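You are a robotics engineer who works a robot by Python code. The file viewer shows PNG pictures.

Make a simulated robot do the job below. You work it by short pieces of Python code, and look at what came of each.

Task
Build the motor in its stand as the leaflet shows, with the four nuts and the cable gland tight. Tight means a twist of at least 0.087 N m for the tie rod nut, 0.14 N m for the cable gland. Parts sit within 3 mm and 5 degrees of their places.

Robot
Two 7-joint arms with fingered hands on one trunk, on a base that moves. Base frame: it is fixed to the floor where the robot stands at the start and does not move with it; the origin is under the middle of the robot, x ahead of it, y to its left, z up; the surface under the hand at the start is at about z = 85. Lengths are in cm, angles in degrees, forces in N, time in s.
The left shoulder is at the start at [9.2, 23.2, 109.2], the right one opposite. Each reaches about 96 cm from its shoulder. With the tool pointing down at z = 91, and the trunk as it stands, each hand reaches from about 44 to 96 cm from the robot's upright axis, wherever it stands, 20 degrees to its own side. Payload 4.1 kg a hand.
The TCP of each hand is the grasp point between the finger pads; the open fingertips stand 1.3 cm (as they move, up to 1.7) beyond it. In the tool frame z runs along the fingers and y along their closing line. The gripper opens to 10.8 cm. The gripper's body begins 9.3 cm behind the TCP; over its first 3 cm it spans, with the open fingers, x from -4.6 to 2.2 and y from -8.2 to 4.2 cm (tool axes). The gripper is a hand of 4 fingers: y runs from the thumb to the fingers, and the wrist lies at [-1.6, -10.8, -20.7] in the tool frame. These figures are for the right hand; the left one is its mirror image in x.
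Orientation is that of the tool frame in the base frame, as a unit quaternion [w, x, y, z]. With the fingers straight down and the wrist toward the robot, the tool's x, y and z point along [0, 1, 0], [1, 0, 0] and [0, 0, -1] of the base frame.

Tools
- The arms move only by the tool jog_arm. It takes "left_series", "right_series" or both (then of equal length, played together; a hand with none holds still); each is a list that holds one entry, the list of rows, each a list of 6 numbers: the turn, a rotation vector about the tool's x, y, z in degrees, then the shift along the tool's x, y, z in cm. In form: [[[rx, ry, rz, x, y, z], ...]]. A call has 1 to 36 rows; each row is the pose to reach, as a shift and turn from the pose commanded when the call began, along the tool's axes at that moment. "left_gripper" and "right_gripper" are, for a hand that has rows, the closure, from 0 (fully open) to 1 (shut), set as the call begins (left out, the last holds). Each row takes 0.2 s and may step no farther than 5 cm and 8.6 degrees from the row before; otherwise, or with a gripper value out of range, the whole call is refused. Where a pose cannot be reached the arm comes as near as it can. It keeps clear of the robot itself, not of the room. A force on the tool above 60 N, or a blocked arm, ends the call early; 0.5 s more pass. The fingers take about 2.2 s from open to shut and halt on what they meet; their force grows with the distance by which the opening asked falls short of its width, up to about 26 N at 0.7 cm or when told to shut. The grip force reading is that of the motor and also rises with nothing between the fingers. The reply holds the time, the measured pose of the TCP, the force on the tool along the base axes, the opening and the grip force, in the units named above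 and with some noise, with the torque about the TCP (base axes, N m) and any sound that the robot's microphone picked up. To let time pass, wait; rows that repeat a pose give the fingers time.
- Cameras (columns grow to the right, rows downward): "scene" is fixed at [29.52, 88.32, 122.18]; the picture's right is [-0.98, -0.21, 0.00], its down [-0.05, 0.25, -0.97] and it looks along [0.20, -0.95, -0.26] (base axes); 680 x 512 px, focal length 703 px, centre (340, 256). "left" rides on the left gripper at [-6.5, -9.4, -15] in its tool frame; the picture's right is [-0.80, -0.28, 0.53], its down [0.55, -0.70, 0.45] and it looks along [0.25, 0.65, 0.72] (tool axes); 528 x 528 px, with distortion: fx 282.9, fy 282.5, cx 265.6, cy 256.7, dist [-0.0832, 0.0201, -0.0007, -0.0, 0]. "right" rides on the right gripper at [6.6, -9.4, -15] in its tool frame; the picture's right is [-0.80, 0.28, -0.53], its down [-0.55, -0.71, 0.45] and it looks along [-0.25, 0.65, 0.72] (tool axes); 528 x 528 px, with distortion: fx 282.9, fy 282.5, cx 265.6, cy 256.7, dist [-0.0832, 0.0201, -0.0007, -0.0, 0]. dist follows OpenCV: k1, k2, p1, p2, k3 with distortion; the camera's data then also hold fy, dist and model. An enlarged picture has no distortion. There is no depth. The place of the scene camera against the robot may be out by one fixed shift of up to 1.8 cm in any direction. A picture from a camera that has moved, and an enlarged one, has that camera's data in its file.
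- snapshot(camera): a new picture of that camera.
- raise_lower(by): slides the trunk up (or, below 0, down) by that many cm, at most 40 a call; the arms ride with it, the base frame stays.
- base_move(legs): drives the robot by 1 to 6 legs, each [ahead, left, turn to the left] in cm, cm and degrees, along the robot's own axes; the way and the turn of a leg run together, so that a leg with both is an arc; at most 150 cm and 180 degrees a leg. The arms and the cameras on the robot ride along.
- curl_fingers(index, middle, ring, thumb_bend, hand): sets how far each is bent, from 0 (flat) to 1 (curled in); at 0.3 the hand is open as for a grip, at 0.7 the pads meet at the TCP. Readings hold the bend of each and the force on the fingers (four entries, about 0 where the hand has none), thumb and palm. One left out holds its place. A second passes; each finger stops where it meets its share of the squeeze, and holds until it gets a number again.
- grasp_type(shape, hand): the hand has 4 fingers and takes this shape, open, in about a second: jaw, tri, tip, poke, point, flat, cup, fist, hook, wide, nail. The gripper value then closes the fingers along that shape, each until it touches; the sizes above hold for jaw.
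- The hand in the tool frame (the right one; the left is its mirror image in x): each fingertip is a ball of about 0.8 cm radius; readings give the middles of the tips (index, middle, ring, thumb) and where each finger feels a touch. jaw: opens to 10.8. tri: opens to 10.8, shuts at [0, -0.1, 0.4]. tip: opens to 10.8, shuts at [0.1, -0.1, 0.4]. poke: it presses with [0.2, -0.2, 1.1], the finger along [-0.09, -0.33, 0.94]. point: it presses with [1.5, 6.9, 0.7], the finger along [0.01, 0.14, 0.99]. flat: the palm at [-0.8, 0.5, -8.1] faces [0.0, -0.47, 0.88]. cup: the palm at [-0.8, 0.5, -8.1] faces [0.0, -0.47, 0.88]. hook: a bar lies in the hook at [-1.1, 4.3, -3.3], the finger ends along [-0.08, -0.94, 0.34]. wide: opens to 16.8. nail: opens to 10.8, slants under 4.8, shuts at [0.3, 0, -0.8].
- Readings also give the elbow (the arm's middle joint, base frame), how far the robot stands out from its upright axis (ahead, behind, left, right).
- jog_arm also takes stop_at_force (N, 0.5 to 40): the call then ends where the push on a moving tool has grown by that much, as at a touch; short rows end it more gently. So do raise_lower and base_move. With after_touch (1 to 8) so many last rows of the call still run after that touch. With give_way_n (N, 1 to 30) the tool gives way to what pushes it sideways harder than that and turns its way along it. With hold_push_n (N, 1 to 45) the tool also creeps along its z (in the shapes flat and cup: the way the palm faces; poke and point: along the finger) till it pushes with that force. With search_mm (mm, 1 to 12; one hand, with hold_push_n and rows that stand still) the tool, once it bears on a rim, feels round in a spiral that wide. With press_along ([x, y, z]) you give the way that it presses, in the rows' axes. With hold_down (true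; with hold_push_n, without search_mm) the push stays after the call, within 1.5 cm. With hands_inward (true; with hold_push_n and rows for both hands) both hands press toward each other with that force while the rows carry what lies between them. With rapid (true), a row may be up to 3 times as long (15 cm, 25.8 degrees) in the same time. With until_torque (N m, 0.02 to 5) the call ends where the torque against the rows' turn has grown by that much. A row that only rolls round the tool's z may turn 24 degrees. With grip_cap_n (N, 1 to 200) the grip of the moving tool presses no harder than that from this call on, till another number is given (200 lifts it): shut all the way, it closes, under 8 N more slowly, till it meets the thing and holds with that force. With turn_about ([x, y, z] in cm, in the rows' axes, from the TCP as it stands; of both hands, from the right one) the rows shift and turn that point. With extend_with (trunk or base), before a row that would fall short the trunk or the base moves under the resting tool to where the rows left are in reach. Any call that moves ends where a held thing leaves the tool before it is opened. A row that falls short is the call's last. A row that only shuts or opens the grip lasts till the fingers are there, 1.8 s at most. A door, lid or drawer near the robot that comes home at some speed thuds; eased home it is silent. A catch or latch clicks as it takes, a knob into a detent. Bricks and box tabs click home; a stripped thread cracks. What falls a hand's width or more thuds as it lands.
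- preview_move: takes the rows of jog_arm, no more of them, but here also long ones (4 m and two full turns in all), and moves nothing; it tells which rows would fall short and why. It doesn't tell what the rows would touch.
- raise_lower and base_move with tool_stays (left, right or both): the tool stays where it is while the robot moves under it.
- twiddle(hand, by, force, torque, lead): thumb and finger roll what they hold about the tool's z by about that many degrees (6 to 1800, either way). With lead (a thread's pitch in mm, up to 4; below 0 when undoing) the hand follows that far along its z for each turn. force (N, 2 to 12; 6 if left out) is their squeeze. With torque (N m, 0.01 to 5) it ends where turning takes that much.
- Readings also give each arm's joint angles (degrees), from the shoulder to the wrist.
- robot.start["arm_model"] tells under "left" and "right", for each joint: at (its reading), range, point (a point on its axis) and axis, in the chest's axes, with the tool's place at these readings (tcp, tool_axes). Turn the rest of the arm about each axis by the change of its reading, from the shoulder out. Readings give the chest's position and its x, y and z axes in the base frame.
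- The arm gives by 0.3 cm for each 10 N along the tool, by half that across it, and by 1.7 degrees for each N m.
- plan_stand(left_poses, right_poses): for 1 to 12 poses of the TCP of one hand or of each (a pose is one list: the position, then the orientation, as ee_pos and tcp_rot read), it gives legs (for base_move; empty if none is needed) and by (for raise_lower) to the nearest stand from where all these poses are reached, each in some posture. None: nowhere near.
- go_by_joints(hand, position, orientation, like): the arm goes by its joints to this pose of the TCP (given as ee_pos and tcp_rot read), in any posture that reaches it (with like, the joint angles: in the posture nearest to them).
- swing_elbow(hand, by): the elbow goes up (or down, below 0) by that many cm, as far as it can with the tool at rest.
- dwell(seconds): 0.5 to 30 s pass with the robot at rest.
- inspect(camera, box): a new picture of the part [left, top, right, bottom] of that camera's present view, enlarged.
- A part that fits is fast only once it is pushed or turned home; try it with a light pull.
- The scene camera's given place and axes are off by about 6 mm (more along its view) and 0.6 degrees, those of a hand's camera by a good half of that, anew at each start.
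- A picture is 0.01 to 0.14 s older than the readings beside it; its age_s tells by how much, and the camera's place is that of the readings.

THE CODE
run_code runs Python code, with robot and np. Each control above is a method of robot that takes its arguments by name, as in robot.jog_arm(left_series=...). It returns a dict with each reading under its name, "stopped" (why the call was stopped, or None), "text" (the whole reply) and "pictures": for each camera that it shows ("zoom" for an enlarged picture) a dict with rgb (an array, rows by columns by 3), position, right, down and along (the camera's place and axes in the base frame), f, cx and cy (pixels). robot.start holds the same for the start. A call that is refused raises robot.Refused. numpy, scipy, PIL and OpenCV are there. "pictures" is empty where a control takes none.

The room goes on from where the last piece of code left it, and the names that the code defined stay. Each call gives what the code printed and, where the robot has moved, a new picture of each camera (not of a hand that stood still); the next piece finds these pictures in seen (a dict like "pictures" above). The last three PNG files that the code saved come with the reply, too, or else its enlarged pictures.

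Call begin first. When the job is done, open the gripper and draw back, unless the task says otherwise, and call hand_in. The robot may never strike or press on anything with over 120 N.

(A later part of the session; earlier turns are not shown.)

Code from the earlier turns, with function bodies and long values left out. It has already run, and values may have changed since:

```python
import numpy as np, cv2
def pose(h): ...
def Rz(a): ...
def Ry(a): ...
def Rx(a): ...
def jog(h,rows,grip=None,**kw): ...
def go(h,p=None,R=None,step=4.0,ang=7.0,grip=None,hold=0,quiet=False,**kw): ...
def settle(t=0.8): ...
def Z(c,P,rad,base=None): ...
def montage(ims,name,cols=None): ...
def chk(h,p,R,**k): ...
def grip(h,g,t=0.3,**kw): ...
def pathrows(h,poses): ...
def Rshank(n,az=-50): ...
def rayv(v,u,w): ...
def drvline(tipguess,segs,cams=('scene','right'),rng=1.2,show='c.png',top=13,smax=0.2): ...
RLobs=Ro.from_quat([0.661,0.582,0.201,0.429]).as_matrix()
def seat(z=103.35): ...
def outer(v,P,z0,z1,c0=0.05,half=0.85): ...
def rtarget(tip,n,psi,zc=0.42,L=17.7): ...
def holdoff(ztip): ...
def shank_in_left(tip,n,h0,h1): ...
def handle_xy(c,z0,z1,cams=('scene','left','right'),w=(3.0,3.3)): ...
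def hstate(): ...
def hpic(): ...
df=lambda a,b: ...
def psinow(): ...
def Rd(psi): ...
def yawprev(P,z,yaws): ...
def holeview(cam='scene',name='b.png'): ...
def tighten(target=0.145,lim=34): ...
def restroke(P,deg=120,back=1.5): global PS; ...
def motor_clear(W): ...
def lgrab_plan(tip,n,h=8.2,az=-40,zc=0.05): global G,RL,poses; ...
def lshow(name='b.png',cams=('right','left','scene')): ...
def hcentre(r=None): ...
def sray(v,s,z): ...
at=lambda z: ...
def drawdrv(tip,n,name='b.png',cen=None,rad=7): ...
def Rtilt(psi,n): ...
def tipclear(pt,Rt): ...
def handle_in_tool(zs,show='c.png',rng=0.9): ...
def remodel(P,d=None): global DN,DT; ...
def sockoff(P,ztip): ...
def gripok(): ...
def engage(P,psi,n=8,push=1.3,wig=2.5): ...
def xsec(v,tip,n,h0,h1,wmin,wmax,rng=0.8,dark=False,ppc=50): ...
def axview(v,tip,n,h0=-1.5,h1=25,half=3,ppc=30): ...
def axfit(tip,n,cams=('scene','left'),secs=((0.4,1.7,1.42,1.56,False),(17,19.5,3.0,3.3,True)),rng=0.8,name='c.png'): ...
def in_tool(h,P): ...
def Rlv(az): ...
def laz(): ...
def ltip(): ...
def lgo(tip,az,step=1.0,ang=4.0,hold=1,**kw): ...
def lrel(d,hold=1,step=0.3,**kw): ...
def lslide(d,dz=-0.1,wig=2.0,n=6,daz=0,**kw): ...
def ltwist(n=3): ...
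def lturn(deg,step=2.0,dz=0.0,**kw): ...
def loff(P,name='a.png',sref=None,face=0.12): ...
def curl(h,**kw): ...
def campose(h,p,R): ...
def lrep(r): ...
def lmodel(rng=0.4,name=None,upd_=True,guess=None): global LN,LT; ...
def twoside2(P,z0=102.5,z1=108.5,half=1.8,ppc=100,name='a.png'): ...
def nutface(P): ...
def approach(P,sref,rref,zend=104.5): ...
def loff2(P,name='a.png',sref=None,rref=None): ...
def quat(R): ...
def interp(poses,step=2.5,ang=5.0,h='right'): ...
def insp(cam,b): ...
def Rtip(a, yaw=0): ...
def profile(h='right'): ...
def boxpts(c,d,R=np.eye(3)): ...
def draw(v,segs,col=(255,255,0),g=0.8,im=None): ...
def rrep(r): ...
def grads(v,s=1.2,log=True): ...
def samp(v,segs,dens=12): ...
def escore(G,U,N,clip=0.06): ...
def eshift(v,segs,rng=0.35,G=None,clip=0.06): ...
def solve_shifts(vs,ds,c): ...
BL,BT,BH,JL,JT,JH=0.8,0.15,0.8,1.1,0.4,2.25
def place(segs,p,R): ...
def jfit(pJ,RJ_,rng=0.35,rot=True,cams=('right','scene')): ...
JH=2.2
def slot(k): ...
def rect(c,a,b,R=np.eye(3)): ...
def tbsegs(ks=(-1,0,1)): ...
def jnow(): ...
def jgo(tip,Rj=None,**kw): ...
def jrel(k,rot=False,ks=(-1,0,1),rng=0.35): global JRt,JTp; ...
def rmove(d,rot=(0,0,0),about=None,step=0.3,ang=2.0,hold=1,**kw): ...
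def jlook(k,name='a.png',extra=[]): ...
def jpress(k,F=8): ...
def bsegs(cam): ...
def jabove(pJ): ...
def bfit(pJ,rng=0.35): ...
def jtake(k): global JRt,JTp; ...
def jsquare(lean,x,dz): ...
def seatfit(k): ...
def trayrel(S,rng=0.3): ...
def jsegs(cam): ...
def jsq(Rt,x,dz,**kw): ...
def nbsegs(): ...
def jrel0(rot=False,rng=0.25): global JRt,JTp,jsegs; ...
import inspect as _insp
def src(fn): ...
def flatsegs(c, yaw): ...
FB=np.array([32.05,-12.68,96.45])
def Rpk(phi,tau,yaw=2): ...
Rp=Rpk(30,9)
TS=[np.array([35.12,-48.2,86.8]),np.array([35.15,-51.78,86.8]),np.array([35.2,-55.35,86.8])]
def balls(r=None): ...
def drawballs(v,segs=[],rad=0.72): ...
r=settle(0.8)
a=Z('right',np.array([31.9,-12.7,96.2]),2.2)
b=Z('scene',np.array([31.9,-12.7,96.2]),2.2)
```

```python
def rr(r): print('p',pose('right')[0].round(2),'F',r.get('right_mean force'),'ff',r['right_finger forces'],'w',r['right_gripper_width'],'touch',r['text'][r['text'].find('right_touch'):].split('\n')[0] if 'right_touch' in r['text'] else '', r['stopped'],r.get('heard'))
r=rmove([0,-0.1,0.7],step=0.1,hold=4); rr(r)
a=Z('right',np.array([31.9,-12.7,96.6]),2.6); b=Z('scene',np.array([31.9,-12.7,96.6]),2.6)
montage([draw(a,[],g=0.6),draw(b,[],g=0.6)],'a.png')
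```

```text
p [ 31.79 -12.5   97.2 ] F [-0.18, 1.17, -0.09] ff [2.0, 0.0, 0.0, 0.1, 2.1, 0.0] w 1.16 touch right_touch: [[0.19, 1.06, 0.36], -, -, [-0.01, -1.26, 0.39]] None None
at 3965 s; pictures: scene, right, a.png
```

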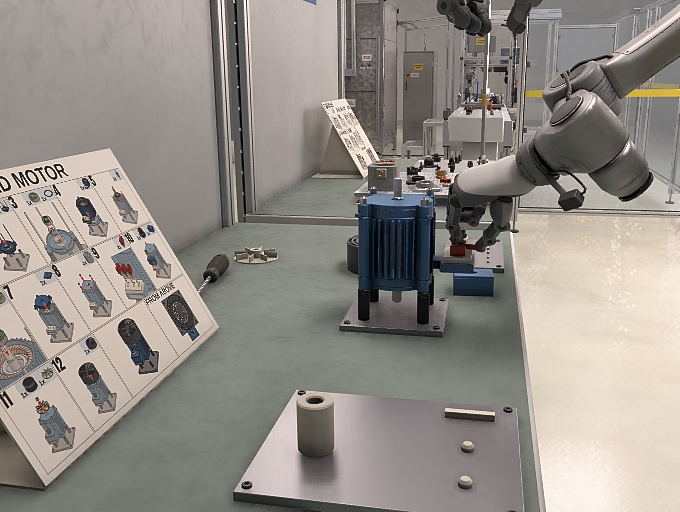

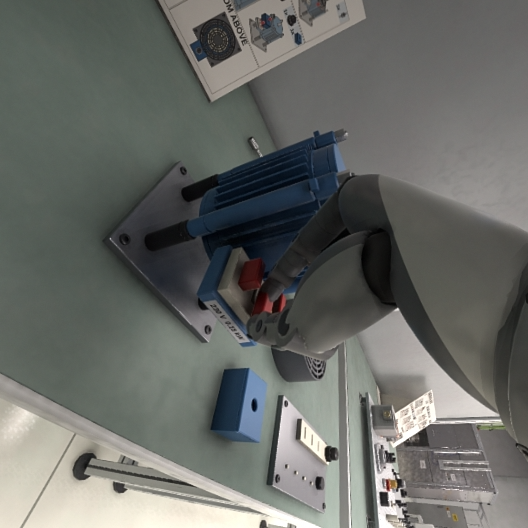

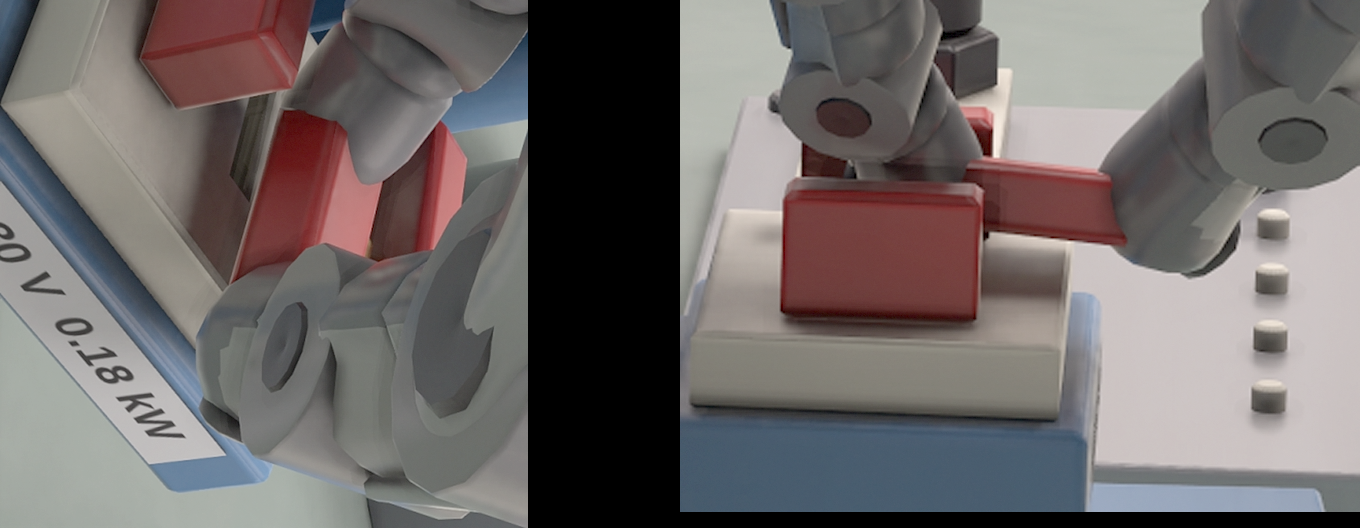

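```python
r=rmove([0,0.2,0.15],step=0.1,hold=4); rr(r)
r=jog('right',[[0]*6]*5,grip=0.93,grip_cap_n=4); rr(r)
r=rmove([0,0.15,1.3],step=0.15,hold=4); rr(r)
a=Z('right',np.array([31.9,-12.5,98.]),2.8); b=Z('scene',np.array([31.9,-12.5,98]),2.8)
montage([draw(a,[],g=0.6),draw(b,[],g=0.6)],'a.png')
```

```text
p [ 31.92 -12.47  97.29] F [-0.22, 0.08, -0.09] ff [3.2, 0.0, 0.1, 0.0, 3.2, 0.0] w 1.08 touch right_touch: [[0.16, 0.96, 0.36], -, -, [0.03, -1.22, 0.37]] None None
p [ 31.92 -12.47  97.29] F [0.11, 0.04, -0.23] ff [3.9, 0.0, 0.0, 0.0, 3.9, 0.0] w 1.25 touch right_touch: [[0.08, 1.0, 0.45], -, -, [-0.02, -1.19, 0.37]] None None
p [ 31.79 -12.27  98.52] F [0.08, -0.14, -0.16] ff [4.0, 0.0, 0.1, 0.0, 4.1, 0.1] w 1.21 touch right_touch: [[0.09, 1.04, 0.37], -, -, [0.06, -1.22, 0.34]] None None
at 3972 s; pictures: scene, right, a.png
```

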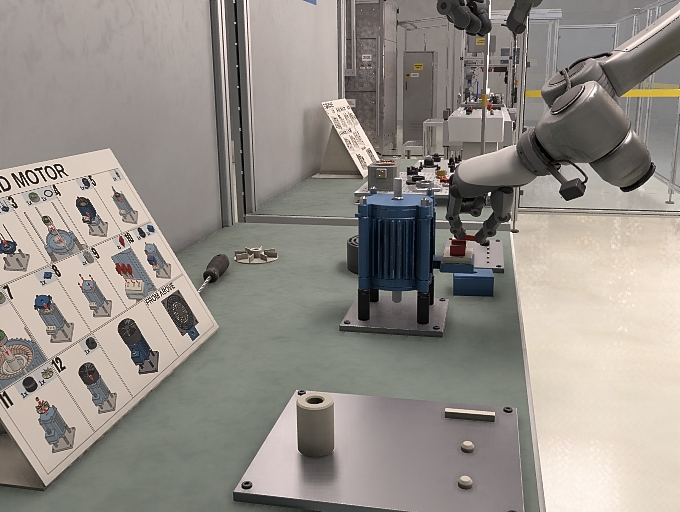

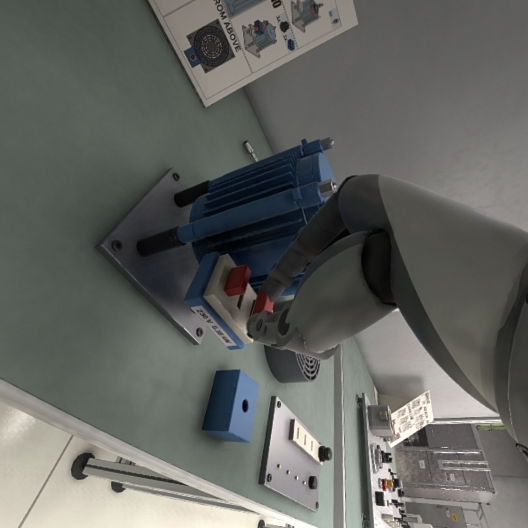

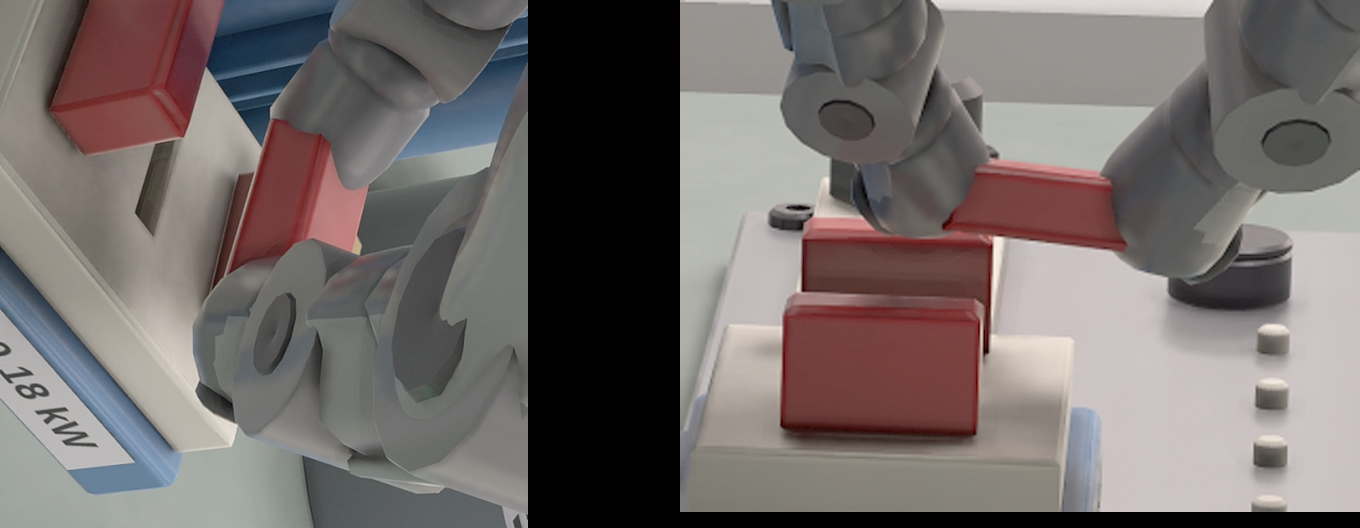

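```python
r=rmove([-2.5,0,1.5],step=0.5,hold=0)
p,R=pose('right')
r=go('right',np.array([30,-30,98.]),Rpk(5,9),step=1.5,ang=4,quiet=True)
r=go('right',np.array([30.5,-43,93.]),Rpk(-20,9),step=1.5,ang=4,quiet=True); rr(r)
Rt=Rx(79)@Ry(5.5)@Rz(-2)@Rp
r=go('right',np.array([30.5,-46,92.]),Rt,step=1.0,ang=4,hold=3,quiet=True); rr(r)
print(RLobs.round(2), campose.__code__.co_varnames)
PT2=np.array([0.07,-0.1,0.37]); c=pose('right')[0]+pose('right')[1]@PT2
a=Z('right',c,2.8); b=Z('scene',c,2.8)
montage([draw(a,[],g=0.6),draw(b,[],g=0.6)],'a.png')
```

```text
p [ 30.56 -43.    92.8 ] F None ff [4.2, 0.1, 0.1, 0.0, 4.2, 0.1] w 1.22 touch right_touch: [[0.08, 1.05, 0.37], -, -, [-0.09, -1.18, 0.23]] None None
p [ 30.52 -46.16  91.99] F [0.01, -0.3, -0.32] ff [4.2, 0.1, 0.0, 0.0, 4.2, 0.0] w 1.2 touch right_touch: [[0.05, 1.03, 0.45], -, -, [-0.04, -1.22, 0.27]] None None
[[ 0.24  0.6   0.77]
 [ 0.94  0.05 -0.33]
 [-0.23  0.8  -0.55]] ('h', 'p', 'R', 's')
at 3982 s; pictures: scene, right, a.png
```

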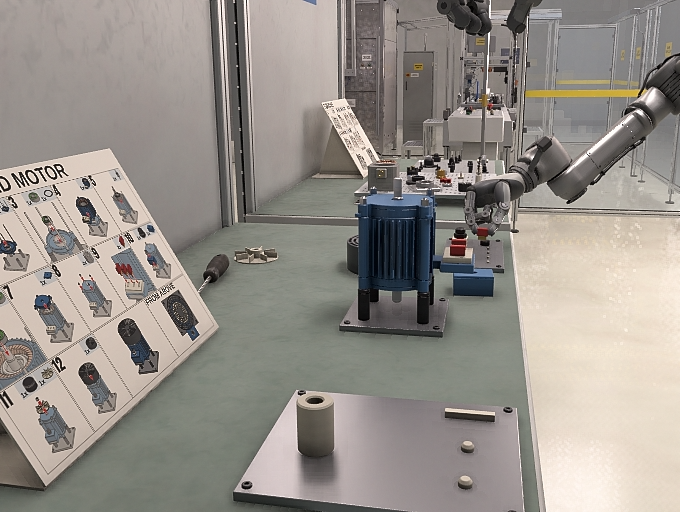

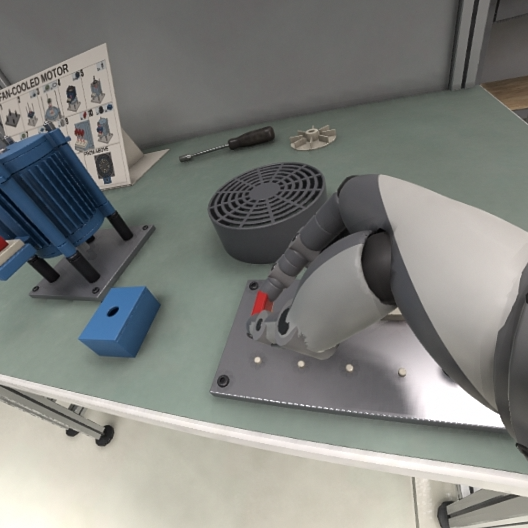

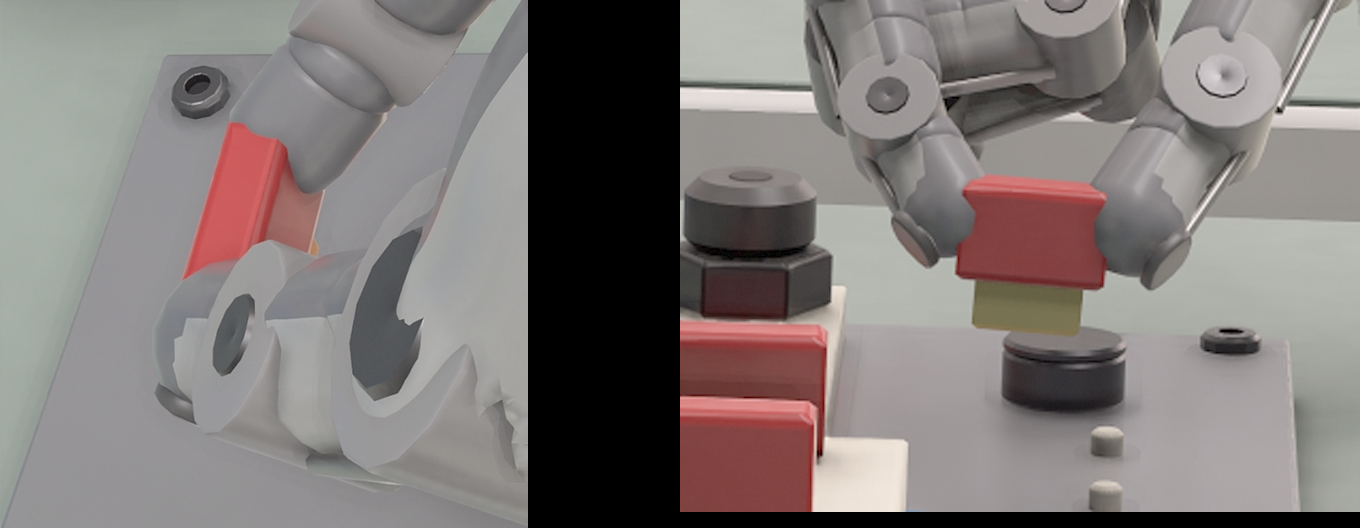

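```python
for P in ([22,-10,106],[24,-30,98],[27,-33,95]):
    print(chk('left',np.array(P,float),RLobs))
print(pose('left'))
```

```text
chk [ 22. -10. 106.] q [  8.  45. -66. 121. -73. -57. 114.] e0.00 m23 minz 98.5 elbow [-12.  29. 109.]
True
chk [ 24. -30.  98.] q [ 19.  15. -77.  92. -76. -66. 115.] e0.00 m38 minz 90.5 elbow [ -5.  10. 102.]
True
chk [ 27. -33.  95.] q [ 26.  11. -82.  80. -72. -69. 123.] e0.00 m34 minz 87.5 elbow [ -0.   7. 104.]
True
(array([ 29.12,  21.46, 125.89]), array([[ 0.5 ,  0.87,  0.  ],
       [ 0.87, -0.5 , -0.  ],
       [-0.  ,  0.  , -1.  ]]))
at 3982 s; pictures: none, as the robot has not moved
```

```python
r=go('left',np.array([20,5,116.]),RLobs,step=3,ang=7,stop_at_force=8)
r=go('left',np.array([20,-12,108.]),RLobs,step=3,quiet=True)
r=go('left',np.array([24,-30,99.]),RLobs,step=3,hold=2)
r=settle(0.5); rr(r)
c=pose('right')[0]+pose('right')[1]@PT2
a=Z('left',c,3.2); b=Z('left',TS[0],3.2)
montage([draw(a,[],g=0.7),draw(b,[],g=0.7)],'a.png')
```

```text
left p [ 19.92   5.53 115.94] z [ 0.76 -0.34 -0.55] y [0.6  0.04 0.8 ] F [-0.2, 0.1, -0.1] T [0.0, 0.0, 0.01] w 2.33 gf 0.1 ff [0.1, 0.1, 0.1, 0.0, 0.0, 0.1] stop: None
left p [ 24.12 -30.01  98.62] z [ 0.77 -0.33 -0.55] y [0.6  0.05 0.8 ] F [-0.3, 0.3, -0.2] T [0.01, -0.03, -0.03] w 2.33 gf 0.0 ff [0.0, 0.0, 0.1, 0.1, 0.0, 0.0] stop: None
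p [ 30.52 -46.24  92.1 ] F [-0.08, -0.15, 0.02] ff [4.2, 0.1, 0.1, 0.0, 4.3, 0.1] w 1.05 touch right_touch: [[0.12, 1.03, 0.39], -, -, [-0.01, -1.21, 0.35]] None None
at 3998 s; pictures: scene, left, a.png
```

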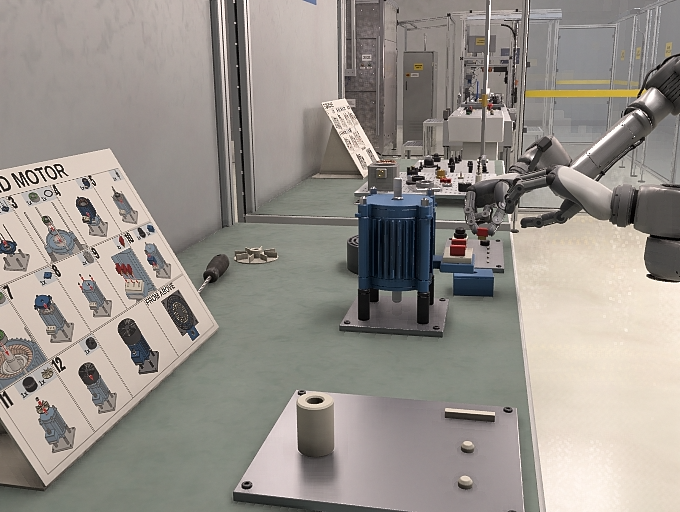

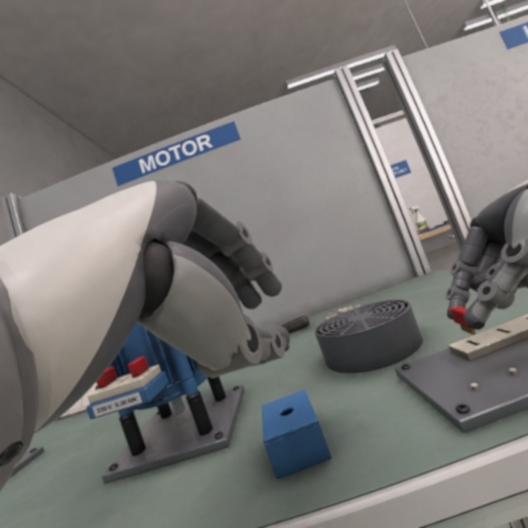

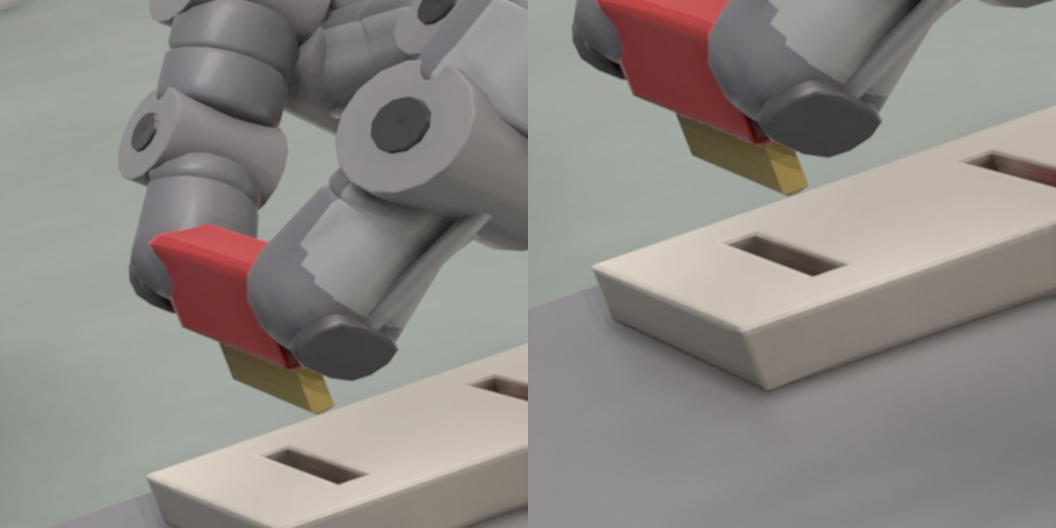

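```python
def jsegs(cam):
    if cam=='left':
        return [np.array(s,float) for s in ([[BL,BT,0.45],[BL,BT,0],[-BL,BT,0],[-BL,-BT,0],[-BL,-BT,0.45]],[[-BL,BT,0],[-BL,BT,0.5]],[[JL,JT,BH+0.4],[JL,JT,BH],[-JL,JT,BH]],[[JL,JT,JH],[-0.3,JT,JH]],[[JL,-JT,JH],[0.3,-JT,JH]])]
    if cam=='right':
        return [np.array(s,float) for s in ([[0.7,JT,JH],[-0.7,JT,JH]],[[0.7,-JT,JH],[-0.3,-JT,JH]],[[0.8,-JT,BH],[0.1,-JT,BH]])]
    return [np.array(s,float) for s in ([[BL,BT,0.7],[BL,BT,0],[-BL,BT,0],[-BL,BT,0.7]],[[-JL,JT,BH+0.25],[-JL,JT,BH],[JL,JT,BH],[JL,JT,BH+0.25]],[[-0.7,-JT,JH],[0.7,-JT,JH]])]
c=pose('right')[0]+pose('right')[1]@PT2
pJ,RJn=jfit(c-[0,0,1.62],Ry(-2.5),rng=0.5,cams=('left','scene'))
ims=jfit.ims
vs=[Z(cm,TS[0],2.6) for cm in ('left',)]
print(pose('right'))
sseg=lambda c,a=0.95,b=0.3:[rect(c,a,b,np.eye(3))]
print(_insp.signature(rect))
montage(ims+[draw(vs[0],[np.array([[-.9,-.27,0],[.9,-.27,0],[.9,.27,0],[-.9,.27,0],[-.9,-.27,0]])+TS[0]])],'a.png',3)
```

```text
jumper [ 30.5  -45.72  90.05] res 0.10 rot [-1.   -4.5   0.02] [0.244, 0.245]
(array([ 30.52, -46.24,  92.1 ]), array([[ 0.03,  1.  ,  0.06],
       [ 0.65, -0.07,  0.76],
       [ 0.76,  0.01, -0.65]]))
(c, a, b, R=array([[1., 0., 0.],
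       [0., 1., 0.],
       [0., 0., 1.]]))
at 3998 s; pictures: a.png
```

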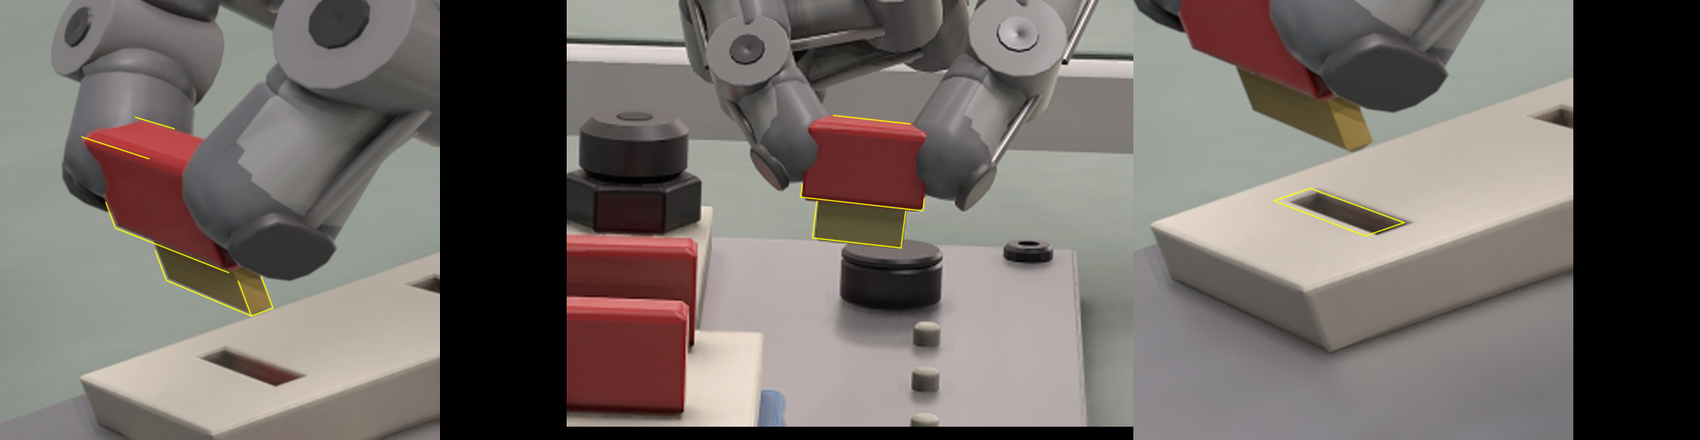

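```python
p,R=pose('right'); JTp=R.T@(pJ-p); JRt=R.T@(Ry(-3.7)@Rx(-1)); print(JTp)
Rt2=Rz(0.5)@JRt.T
def jtip(): p,R=pose('right'); return p+R@JTp
print(chk('right',TS[0]-Rt2@JTp,Rt2))
r=go('right',TS[0]+[0,0,3.2]-Rt2@JTp,Rt2,step=0.8,ang=2,quiet=True,hold=1)
r=go('right',TS[0]+[0,0,0.7]-Rt2@JTp,Rt2,step=0.4,ang=2,quiet=True,hold=3,stop_at_force=2.5); rr(r); print(jtip())
SM=lambda c,R=np.eye(3):[np.array([[-.88,-.25,0],[.88,-.25,0],[.88,.25,0],[-.88,.25,0],[-.88,-.25,0]])@R.T+c]
def lookL(S,rad=2.0,cam='left'):
    v=Z(cam,S+[0,0,0.5],rad); R=pose('right')[1]@JRt; t=jtip()
    G=grads(v); d1,s1=eshift(v,place(jsegs(cam),t,R),0.4,G)[:2]; d2,s2=eshift(v,SM(S),0.25,G)[:2]
    print('jumper shift',d1.round(2),round(s1,3),'slot shift',d2.round(2),round(s2,3),'tip-slot',(t+d1-S-d2).round(2))
    im=draw(v,place(jsegs(cam),t+d1,R)); im=draw(v,SM(S+d2),col=(0,255,255),im=im)
    return im,v,t+d1,S+d2
im,v,t_,s_=lookL(TS[0]); montage([im,draw(Z('right',TS[0],3),SM(TS[0]))],'a.png')
```

```text
[-1.22 -0.08  1.73]
chk [ 35.28 -48.76  88.84] q [ 31.  62. -75.  89.  41.   7.  85.] e0.00 m55 minz 83.8 elbow [ -1. -75. 122.]
True
p [ 35.25 -48.82  89.48] F [-0.08, -0.09, -0.19] ff [4.4, 0.0, 0.1, 0.0, 4.6, 0.0] w 1.15 touch right_touch: [[0.08, 1.05, 0.41], -, -, [0.04, -1.26, 0.26]] None None
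[ 35.09 -48.26  87.44]
jumper shift [-0.01  0.02  0.13] 0.186 slot shift [ 0.01 -0.19 -0.07] 0.245 tip-slot [-0.04  0.15  0.84]
at 4003 s; pictures: scene, right, a.png
```

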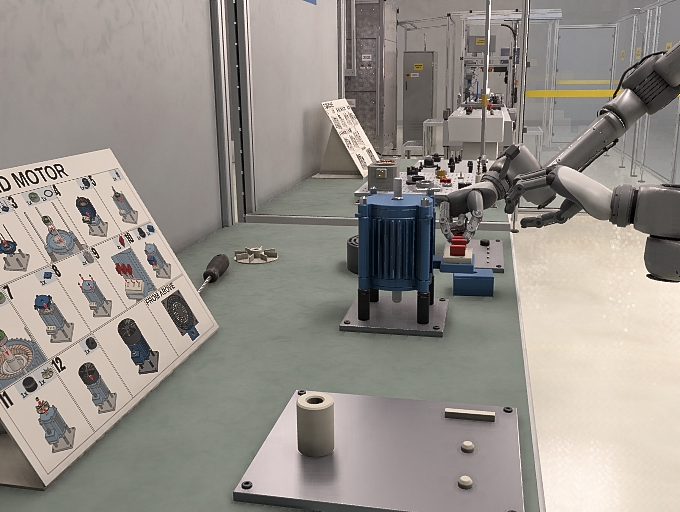

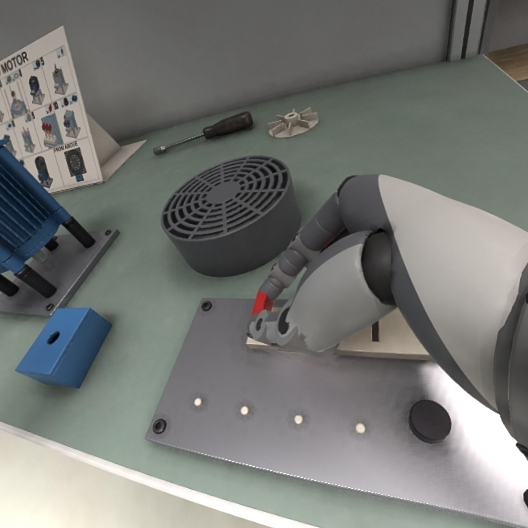

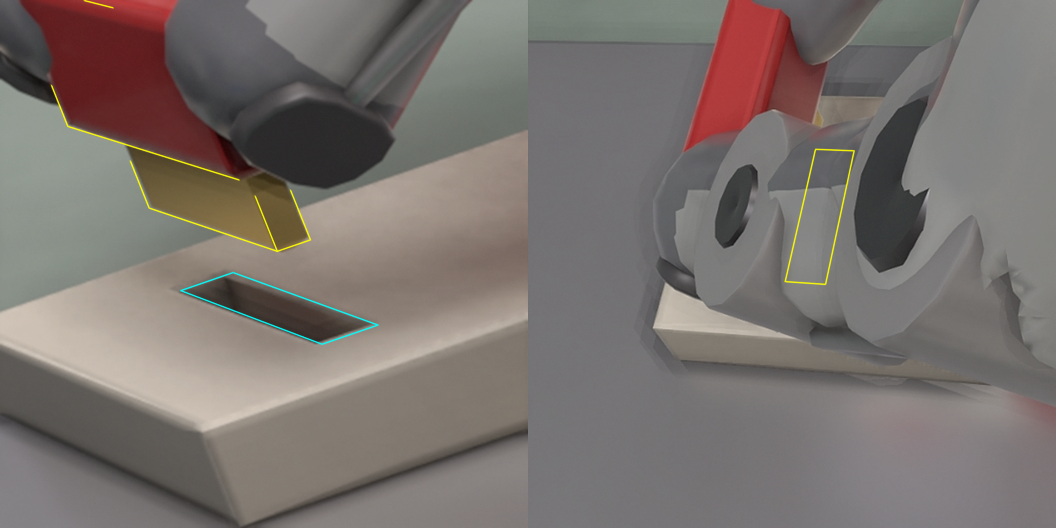

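```python
r=rmove([0.03,-0.15,-0.45],step=0.1,hold=3); rr(r)
im0,v,t_,s_=lookL(TS[0])
montage([im0],'a.png')
```

```text
p [ 35.36 -48.91  89.2 ] F [-0.05, 0.19, -0.39] ff [4.2, 0.0, 0.0, 0.1, 4.1, 0.1] w 1.22 touch right_touch: [[0.16, 1.08, 0.44], -, -, [-0.05, -1.21, 0.33]] None None
jumper shift [-0.   -0.03  0.02] 0.209 slot shift [ 0.01 -0.14 -0.06] 0.245 tip-slot [ 0.08 -0.04  0.44]
at 4006 s; pictures: scene, right, a.png
```

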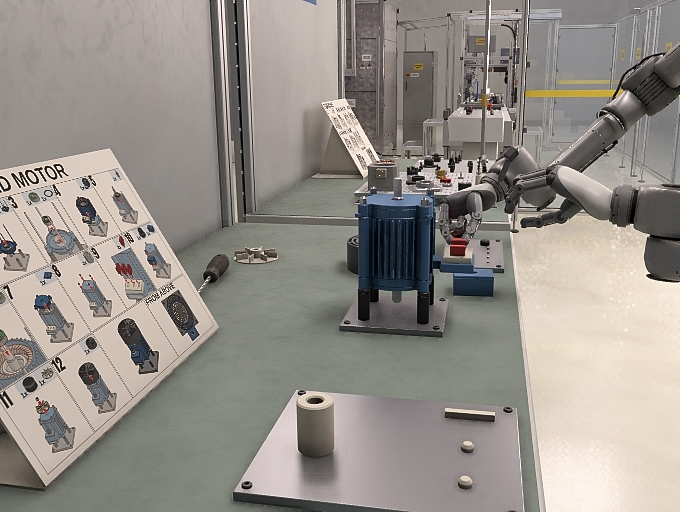

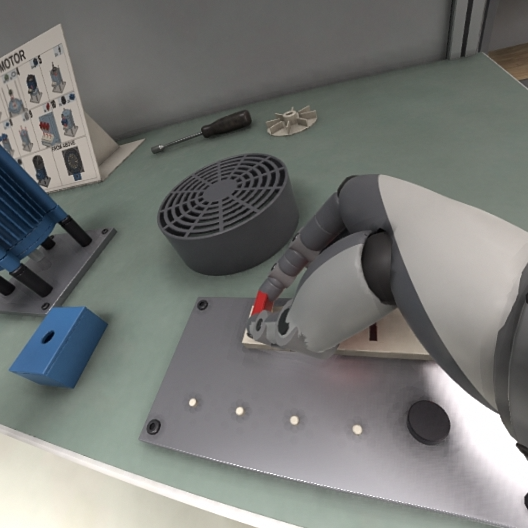

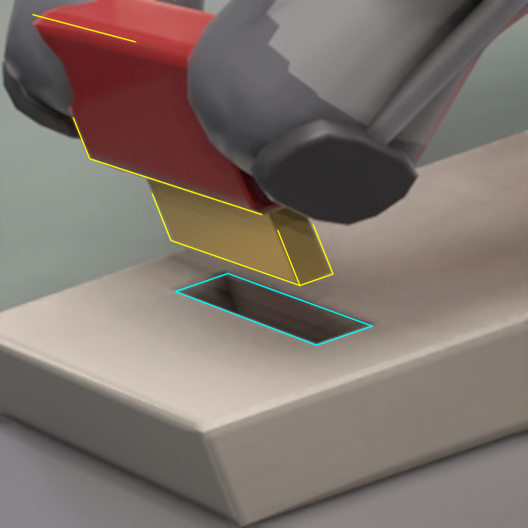

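```python
ims=[]
for i in range(7):
    r=rmove([0,0,-0.15],step=0.08,hold=4); rr(r); F=np.array(r['right_mean force'])
    if i in (2,4) or np.linalg.norm(F)>0.9 or i==6:
        im0,v,t_,s_=lookL(TS[0]); ims.append(im0)
    if np.linalg.norm(F)>0.9: break
montage(ims,'a.png',3)
```

```text
p [ 35.32 -48.95  89.05] F [-0.19, 0.26, -0.02] ff [4.0, 0.1, 0.0, 0.0, 4.0, 0.0] w 1.17 touch right_touch: [[0.06, 0.95, 0.43], -, -, [-0.02, -1.11, 0.34]] None None
p [ 35.34 -48.81  88.86] F [0.03, -0.05, 0.07] ff [4.4, 0.1, 0.1, 0.1, 4.4, 0.1] w 1.13 touch right_touch: [[0.05, 1.04, 0.44], -, -, [0.0, -1.24, 0.3]] None None
p [ 35.31 -48.85  88.64] F [0.29, 0.1, -0.24] ff [3.9, 0.1, 0.0, 0.0, 3.8, 0.0] w 1.22 touch right_touch: [[0.06, 1.0, 0.39], -, -, [0.07, -1.23, 0.26]] None None
jumper shift [ 0.   -0.11  0.02] 0.221 slot shift [-0.   -0.22  0.11] 0.203 tip-slot [ 0.04  0.01 -0.28]
p [ 35.44 -48.89  88.47] F [0.01, -0.04, -0.21] ff [4.3, 0.0, 0.1, 0.0, 4.4, 0.0] w 1.13 touch right_touch: [[0.12, 0.97, 0.39], -, -, [-0.05, -1.23, 0.3]] None None
p [ 35.24 -48.96  88.25] F [-0.07, 0.03, -0.16] ff [4.1, 0.0, 0.0, 0.0, 4.0, 0.0] w 1.19 touch right_touch: [[0.07, 0.96, 0.42], -, -, [0.02, -1.21, 0.29]] None None
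jumper shift [-0.01  0.08  0.06] 0.202 slot shift [ 0.    0.04 -0.02] 0.221 tip-slot [-0.04 -0.15 -0.51]
p [ 35.33 -48.86  88.14] F [-0.21, 0.04, 0.04] ff [4.4, 0.0, 0.0, 0.0, 4.4, 0.0] w 1.09 touch right_touch: [[0.12, 0.93, 0.43], -, -, [-0.01, -1.24, 0.36]] None None
p [ 35.31 -48.88  88.1 ] F [-0.03, 0.15, 3.66] ff [8.4, 0.0, 0.0, 0.0, 4.4, 0.1] w 1.03 touch right_touch: [[-0.18, 1.09, 0.77], -, -, [-0.09, -1.27, 0.33]] None None
jumper shift [ 0.01 -0.07 -0.1 ] 0.187 slot shift [ 0.01  0.2  -0.16] 0.197 tip-slot [ 0.04 -0.39 -0.68]
at 4017 s; pictures: scene, right, a.png
```

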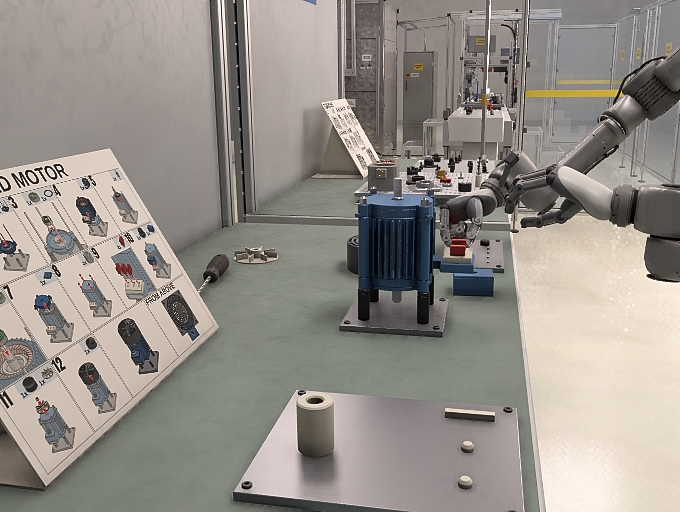

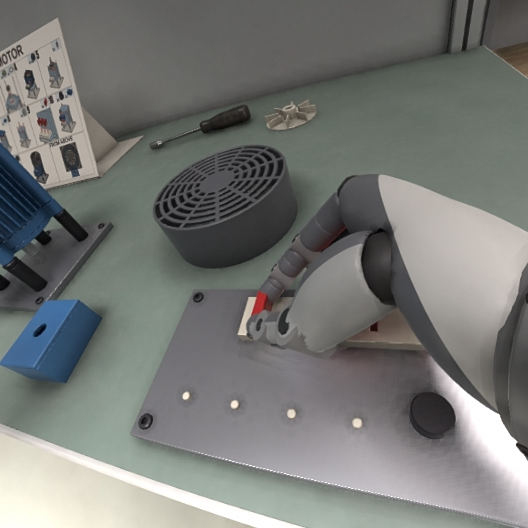

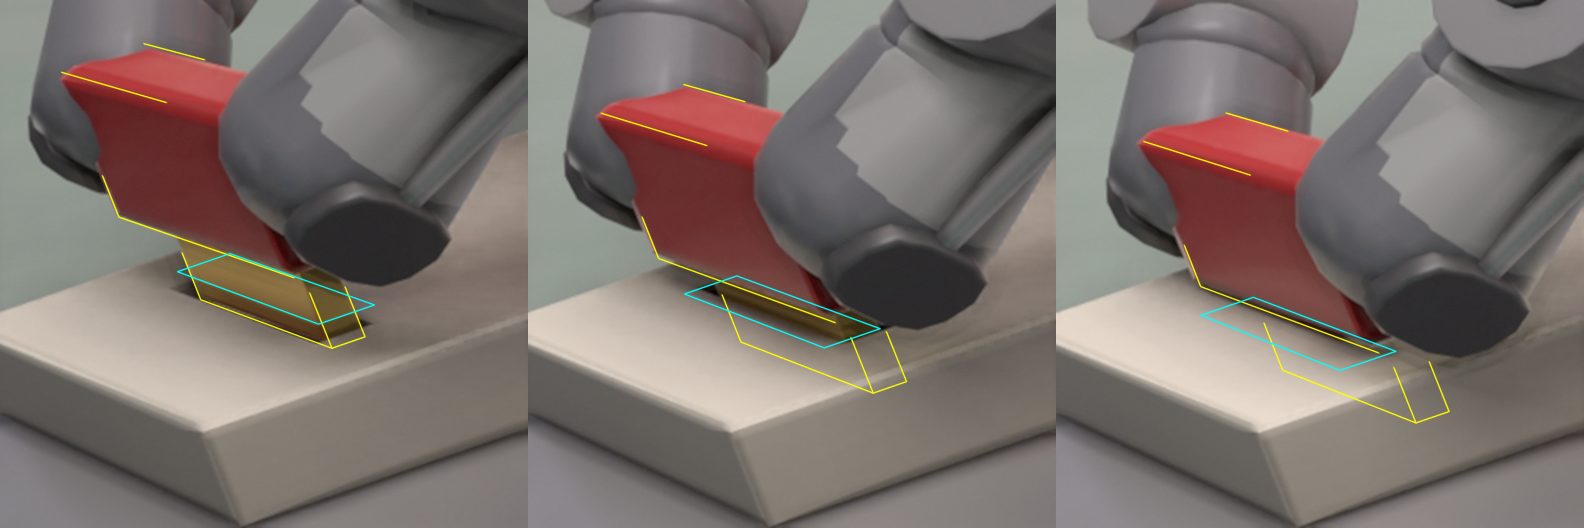

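```python
r=rmove([0,0,0.15],step=0.08,hold=3); rr(r)
r=jog('right',[[0]*6]*6,grip=0.74); rr(r)
r=rmove([0,-0.3,1.0],step=0.2,hold=0); r=rmove([0,-1,5],step=1,hold=1)
v=Z('left',TS[0]+[0,0,0.7],2.2)
G=grads(v); d1,s1=eshift(v,place(jsegs('left'),TS[0]-[0,0,0.7],np.eye(3)),0.4,G)[:2]; print(d1,s1)
montage([draw(v,place(jsegs('left'),TS[0]-[0,0,0.7]+d1,np.eye(3)))],'a.png')
```

```text
p [ 35.08 -48.89  88.18] F [0.73, -0.15, 1.09] ff [4.6, 0.0, 0.1, 0.0, 2.8, 0.0] w 0.92 touch right_touch: [[-0.19, 1.07, 0.72], -, -, [-0.03, -1.16, 0.41]] None None
p [ 35.05 -48.93  88.15] F [0.23, 0.0, 0.37] ff [0.0, 0.0, 0.0, 0.1, 0.0, 0.0] w 2.87 touch  None None
[ 0.01 -0.22 -0.14] 0.17626284733867714
at 4025 s; pictures: scene, right, a.png
```

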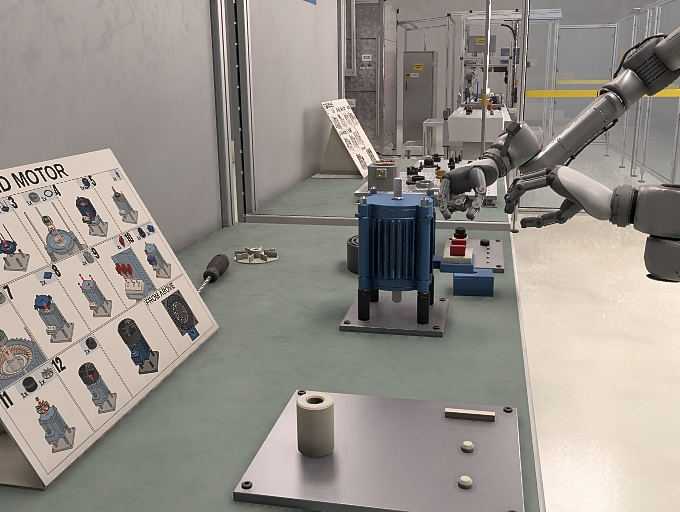

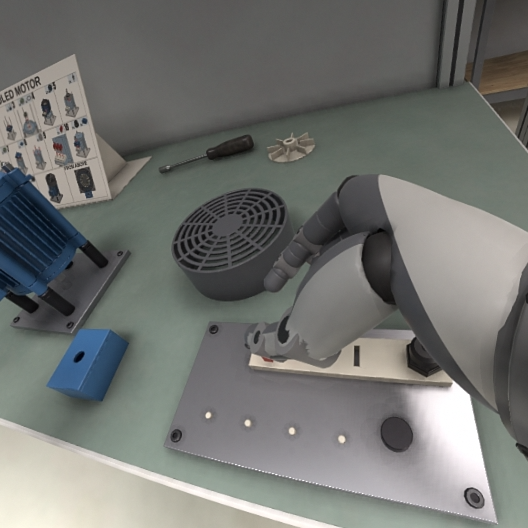

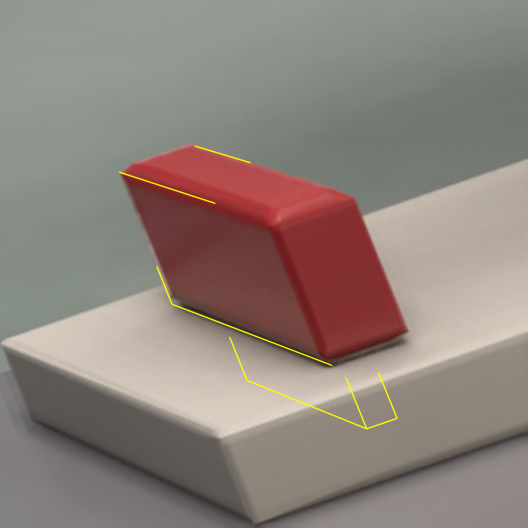

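```python
r=go('left',np.array([20,-12,108.]),RLobs,step=3,quiet=True)
r=go('left',np.array([24.5,2.3,103.]),RLobs,step=3,hold=1)
Rq=Rpk(0,12,0.7)
r=go('right',np.array([32,-40,102.]),Rq,step=2.5,ang=7,quiet=True)
r=grip('right',0.89)
r=go('right',np.array([30,-13,105.]),Rq,step=3,quiet=True)
PC=np.array([0.04,-0.09,0.37])
tgt=slot(0)+Ry(-10)@np.array([0,0,1.7])+[0,0,-0.5]; print(tgt)
r=go('right',tgt+[-1.0,0,1.8]-Rq@PC,Rq,step=0.8,hold=3,stop_at_force=3); rr(r)
a=Z('left',np.array([34,-12.7,99.]),5); b=Z('scene',np.array([34,-12.7,99.5]),5)
montage([drawballs(a),drawballs(b)],'a.png')
```

```text
left p [ 23.99   2.41 103.13] z [ 0.77 -0.33 -0.55] y [0.6  0.05 0.8 ] F [1.1, 0.4, 0.2] T [-0.02, -0.01, 0.0] w 2.33 gf 0.1 ff [0.0, 0.1, 0.0, 0.1, 0.1, 0.0] stop: None
grip 0.89 w 0.98 gf 0.0 ff [0.0, 0.1, 0.0, 0.1, 0.0, 0.0] tips [[0.12, 1.3, 0.52], [-0.98, -0.42, -5.09], [-2.7, -0.76, -5.95], [0.05, -1.48, 0.3]] F [0.2, 0.2, 0.0]
[ 33.11 -12.82  96.82]
right p [ 32.46 -13.19  98.82] z [ 0.21  0.   -0.98] y [0.98 0.02 0.21] F [-0.3, -0.5, 0.4] T [-0.02, 0.0, -0.01] w 0.98 gf 0.1 ff [0.0, 0.0, 0.0, 0.0, 0.0, 0.1] stop: None
p [ 32.46 -13.19  98.82] F [0.15, 0.29, 0.25] ff [0.0, 0.0, 0.0, 0.0, 0.0, 0.1] w 0.98 touch  None None
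at 4040 s; pictures: scene, right, left, a.png
```

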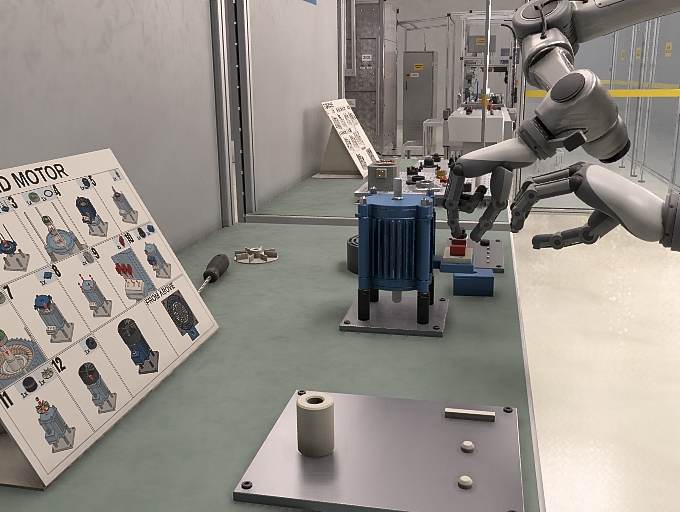

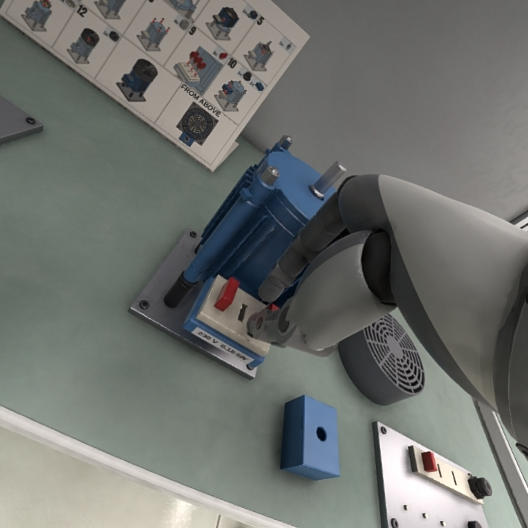

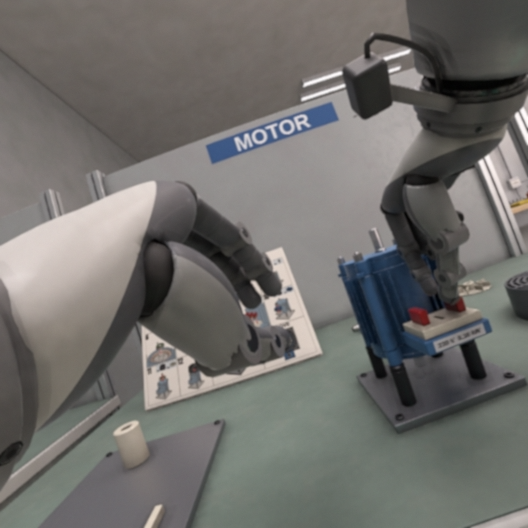

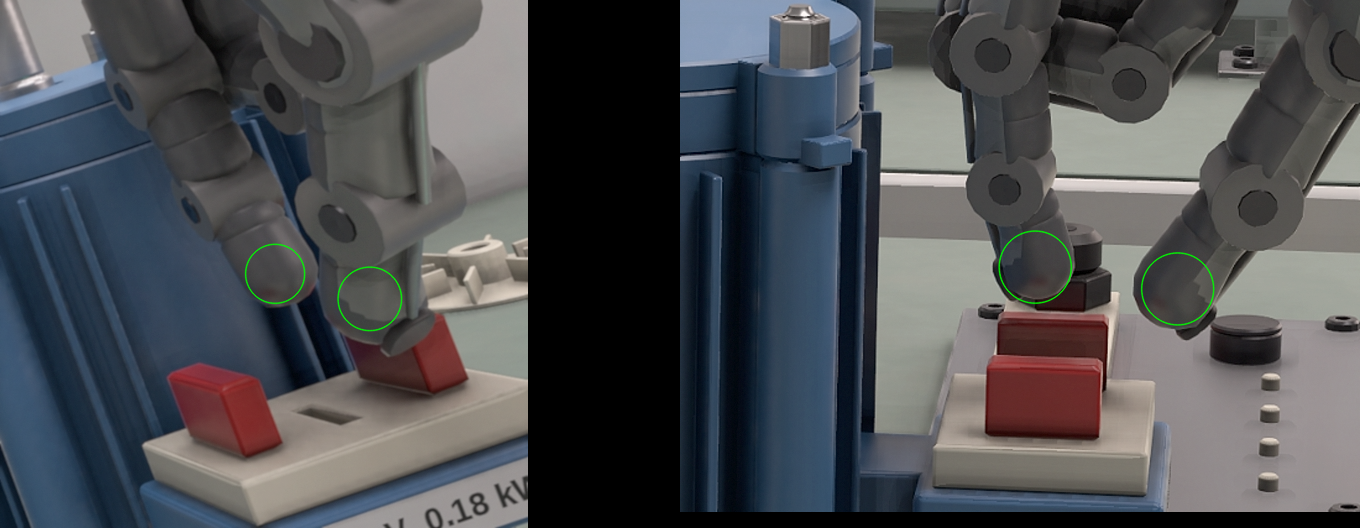

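```python
r=rmove([0,0.37,-1.2],step=0.2,hold=3,stop_at_force=2.5); rr(r)
for i in range(8):
    r=rmove([0.2,0,0],step=0.1,hold=4); rr(r); F=np.array(r['right_mean force'])
    if np.linalg.norm(F)>0.9: break
print('pinch centre',pose('right')[0]+pose('right')[1]@PC)
a=Z('left',np.array([34,-12.7,99.]),5); b=Z('scene',np.array([34,-12.7,99.5]),5)
montage([drawballs(a),drawballs(b)],'a.png')
```

```text
p [ 32.22 -12.76  97.79] F [-0.11, -0.01, 0.08] ff [0.0, 0.1, 0.1, 0.1, 0.0, 0.0] w 0.98 touch  None None
p [ 32.77 -12.76  97.67] F [0.08, 0.12, -0.03] ff [0.0, 0.1, 0.0, 0.0, 0.1, 0.1] w 0.98 touch  None None
p [ 32.75 -12.64  97.66] F [-0.27, -0.21, -0.36] ff [0.0, 0.0, 0.1, 0.0, 0.0, 0.0] w 0.98 touch  None None
p [ 32.9  -12.74  97.58] F [0.16, -0.15, 0.13] ff [0.0, 0.0, 0.0, 0.0, 0.0, 0.1] w 0.98 touch  None None
p [ 33.14 -12.54  97.71] F [-2.34, 1.47, 0.22] ff [0.0, 0.1, 0.0, 0.0, 0.1, 0.1] w 0.95 touch  None None
pinch centre [ 33.13 -12.5   97.33]
at 4048 s; pictures: scene, right, a.png
```

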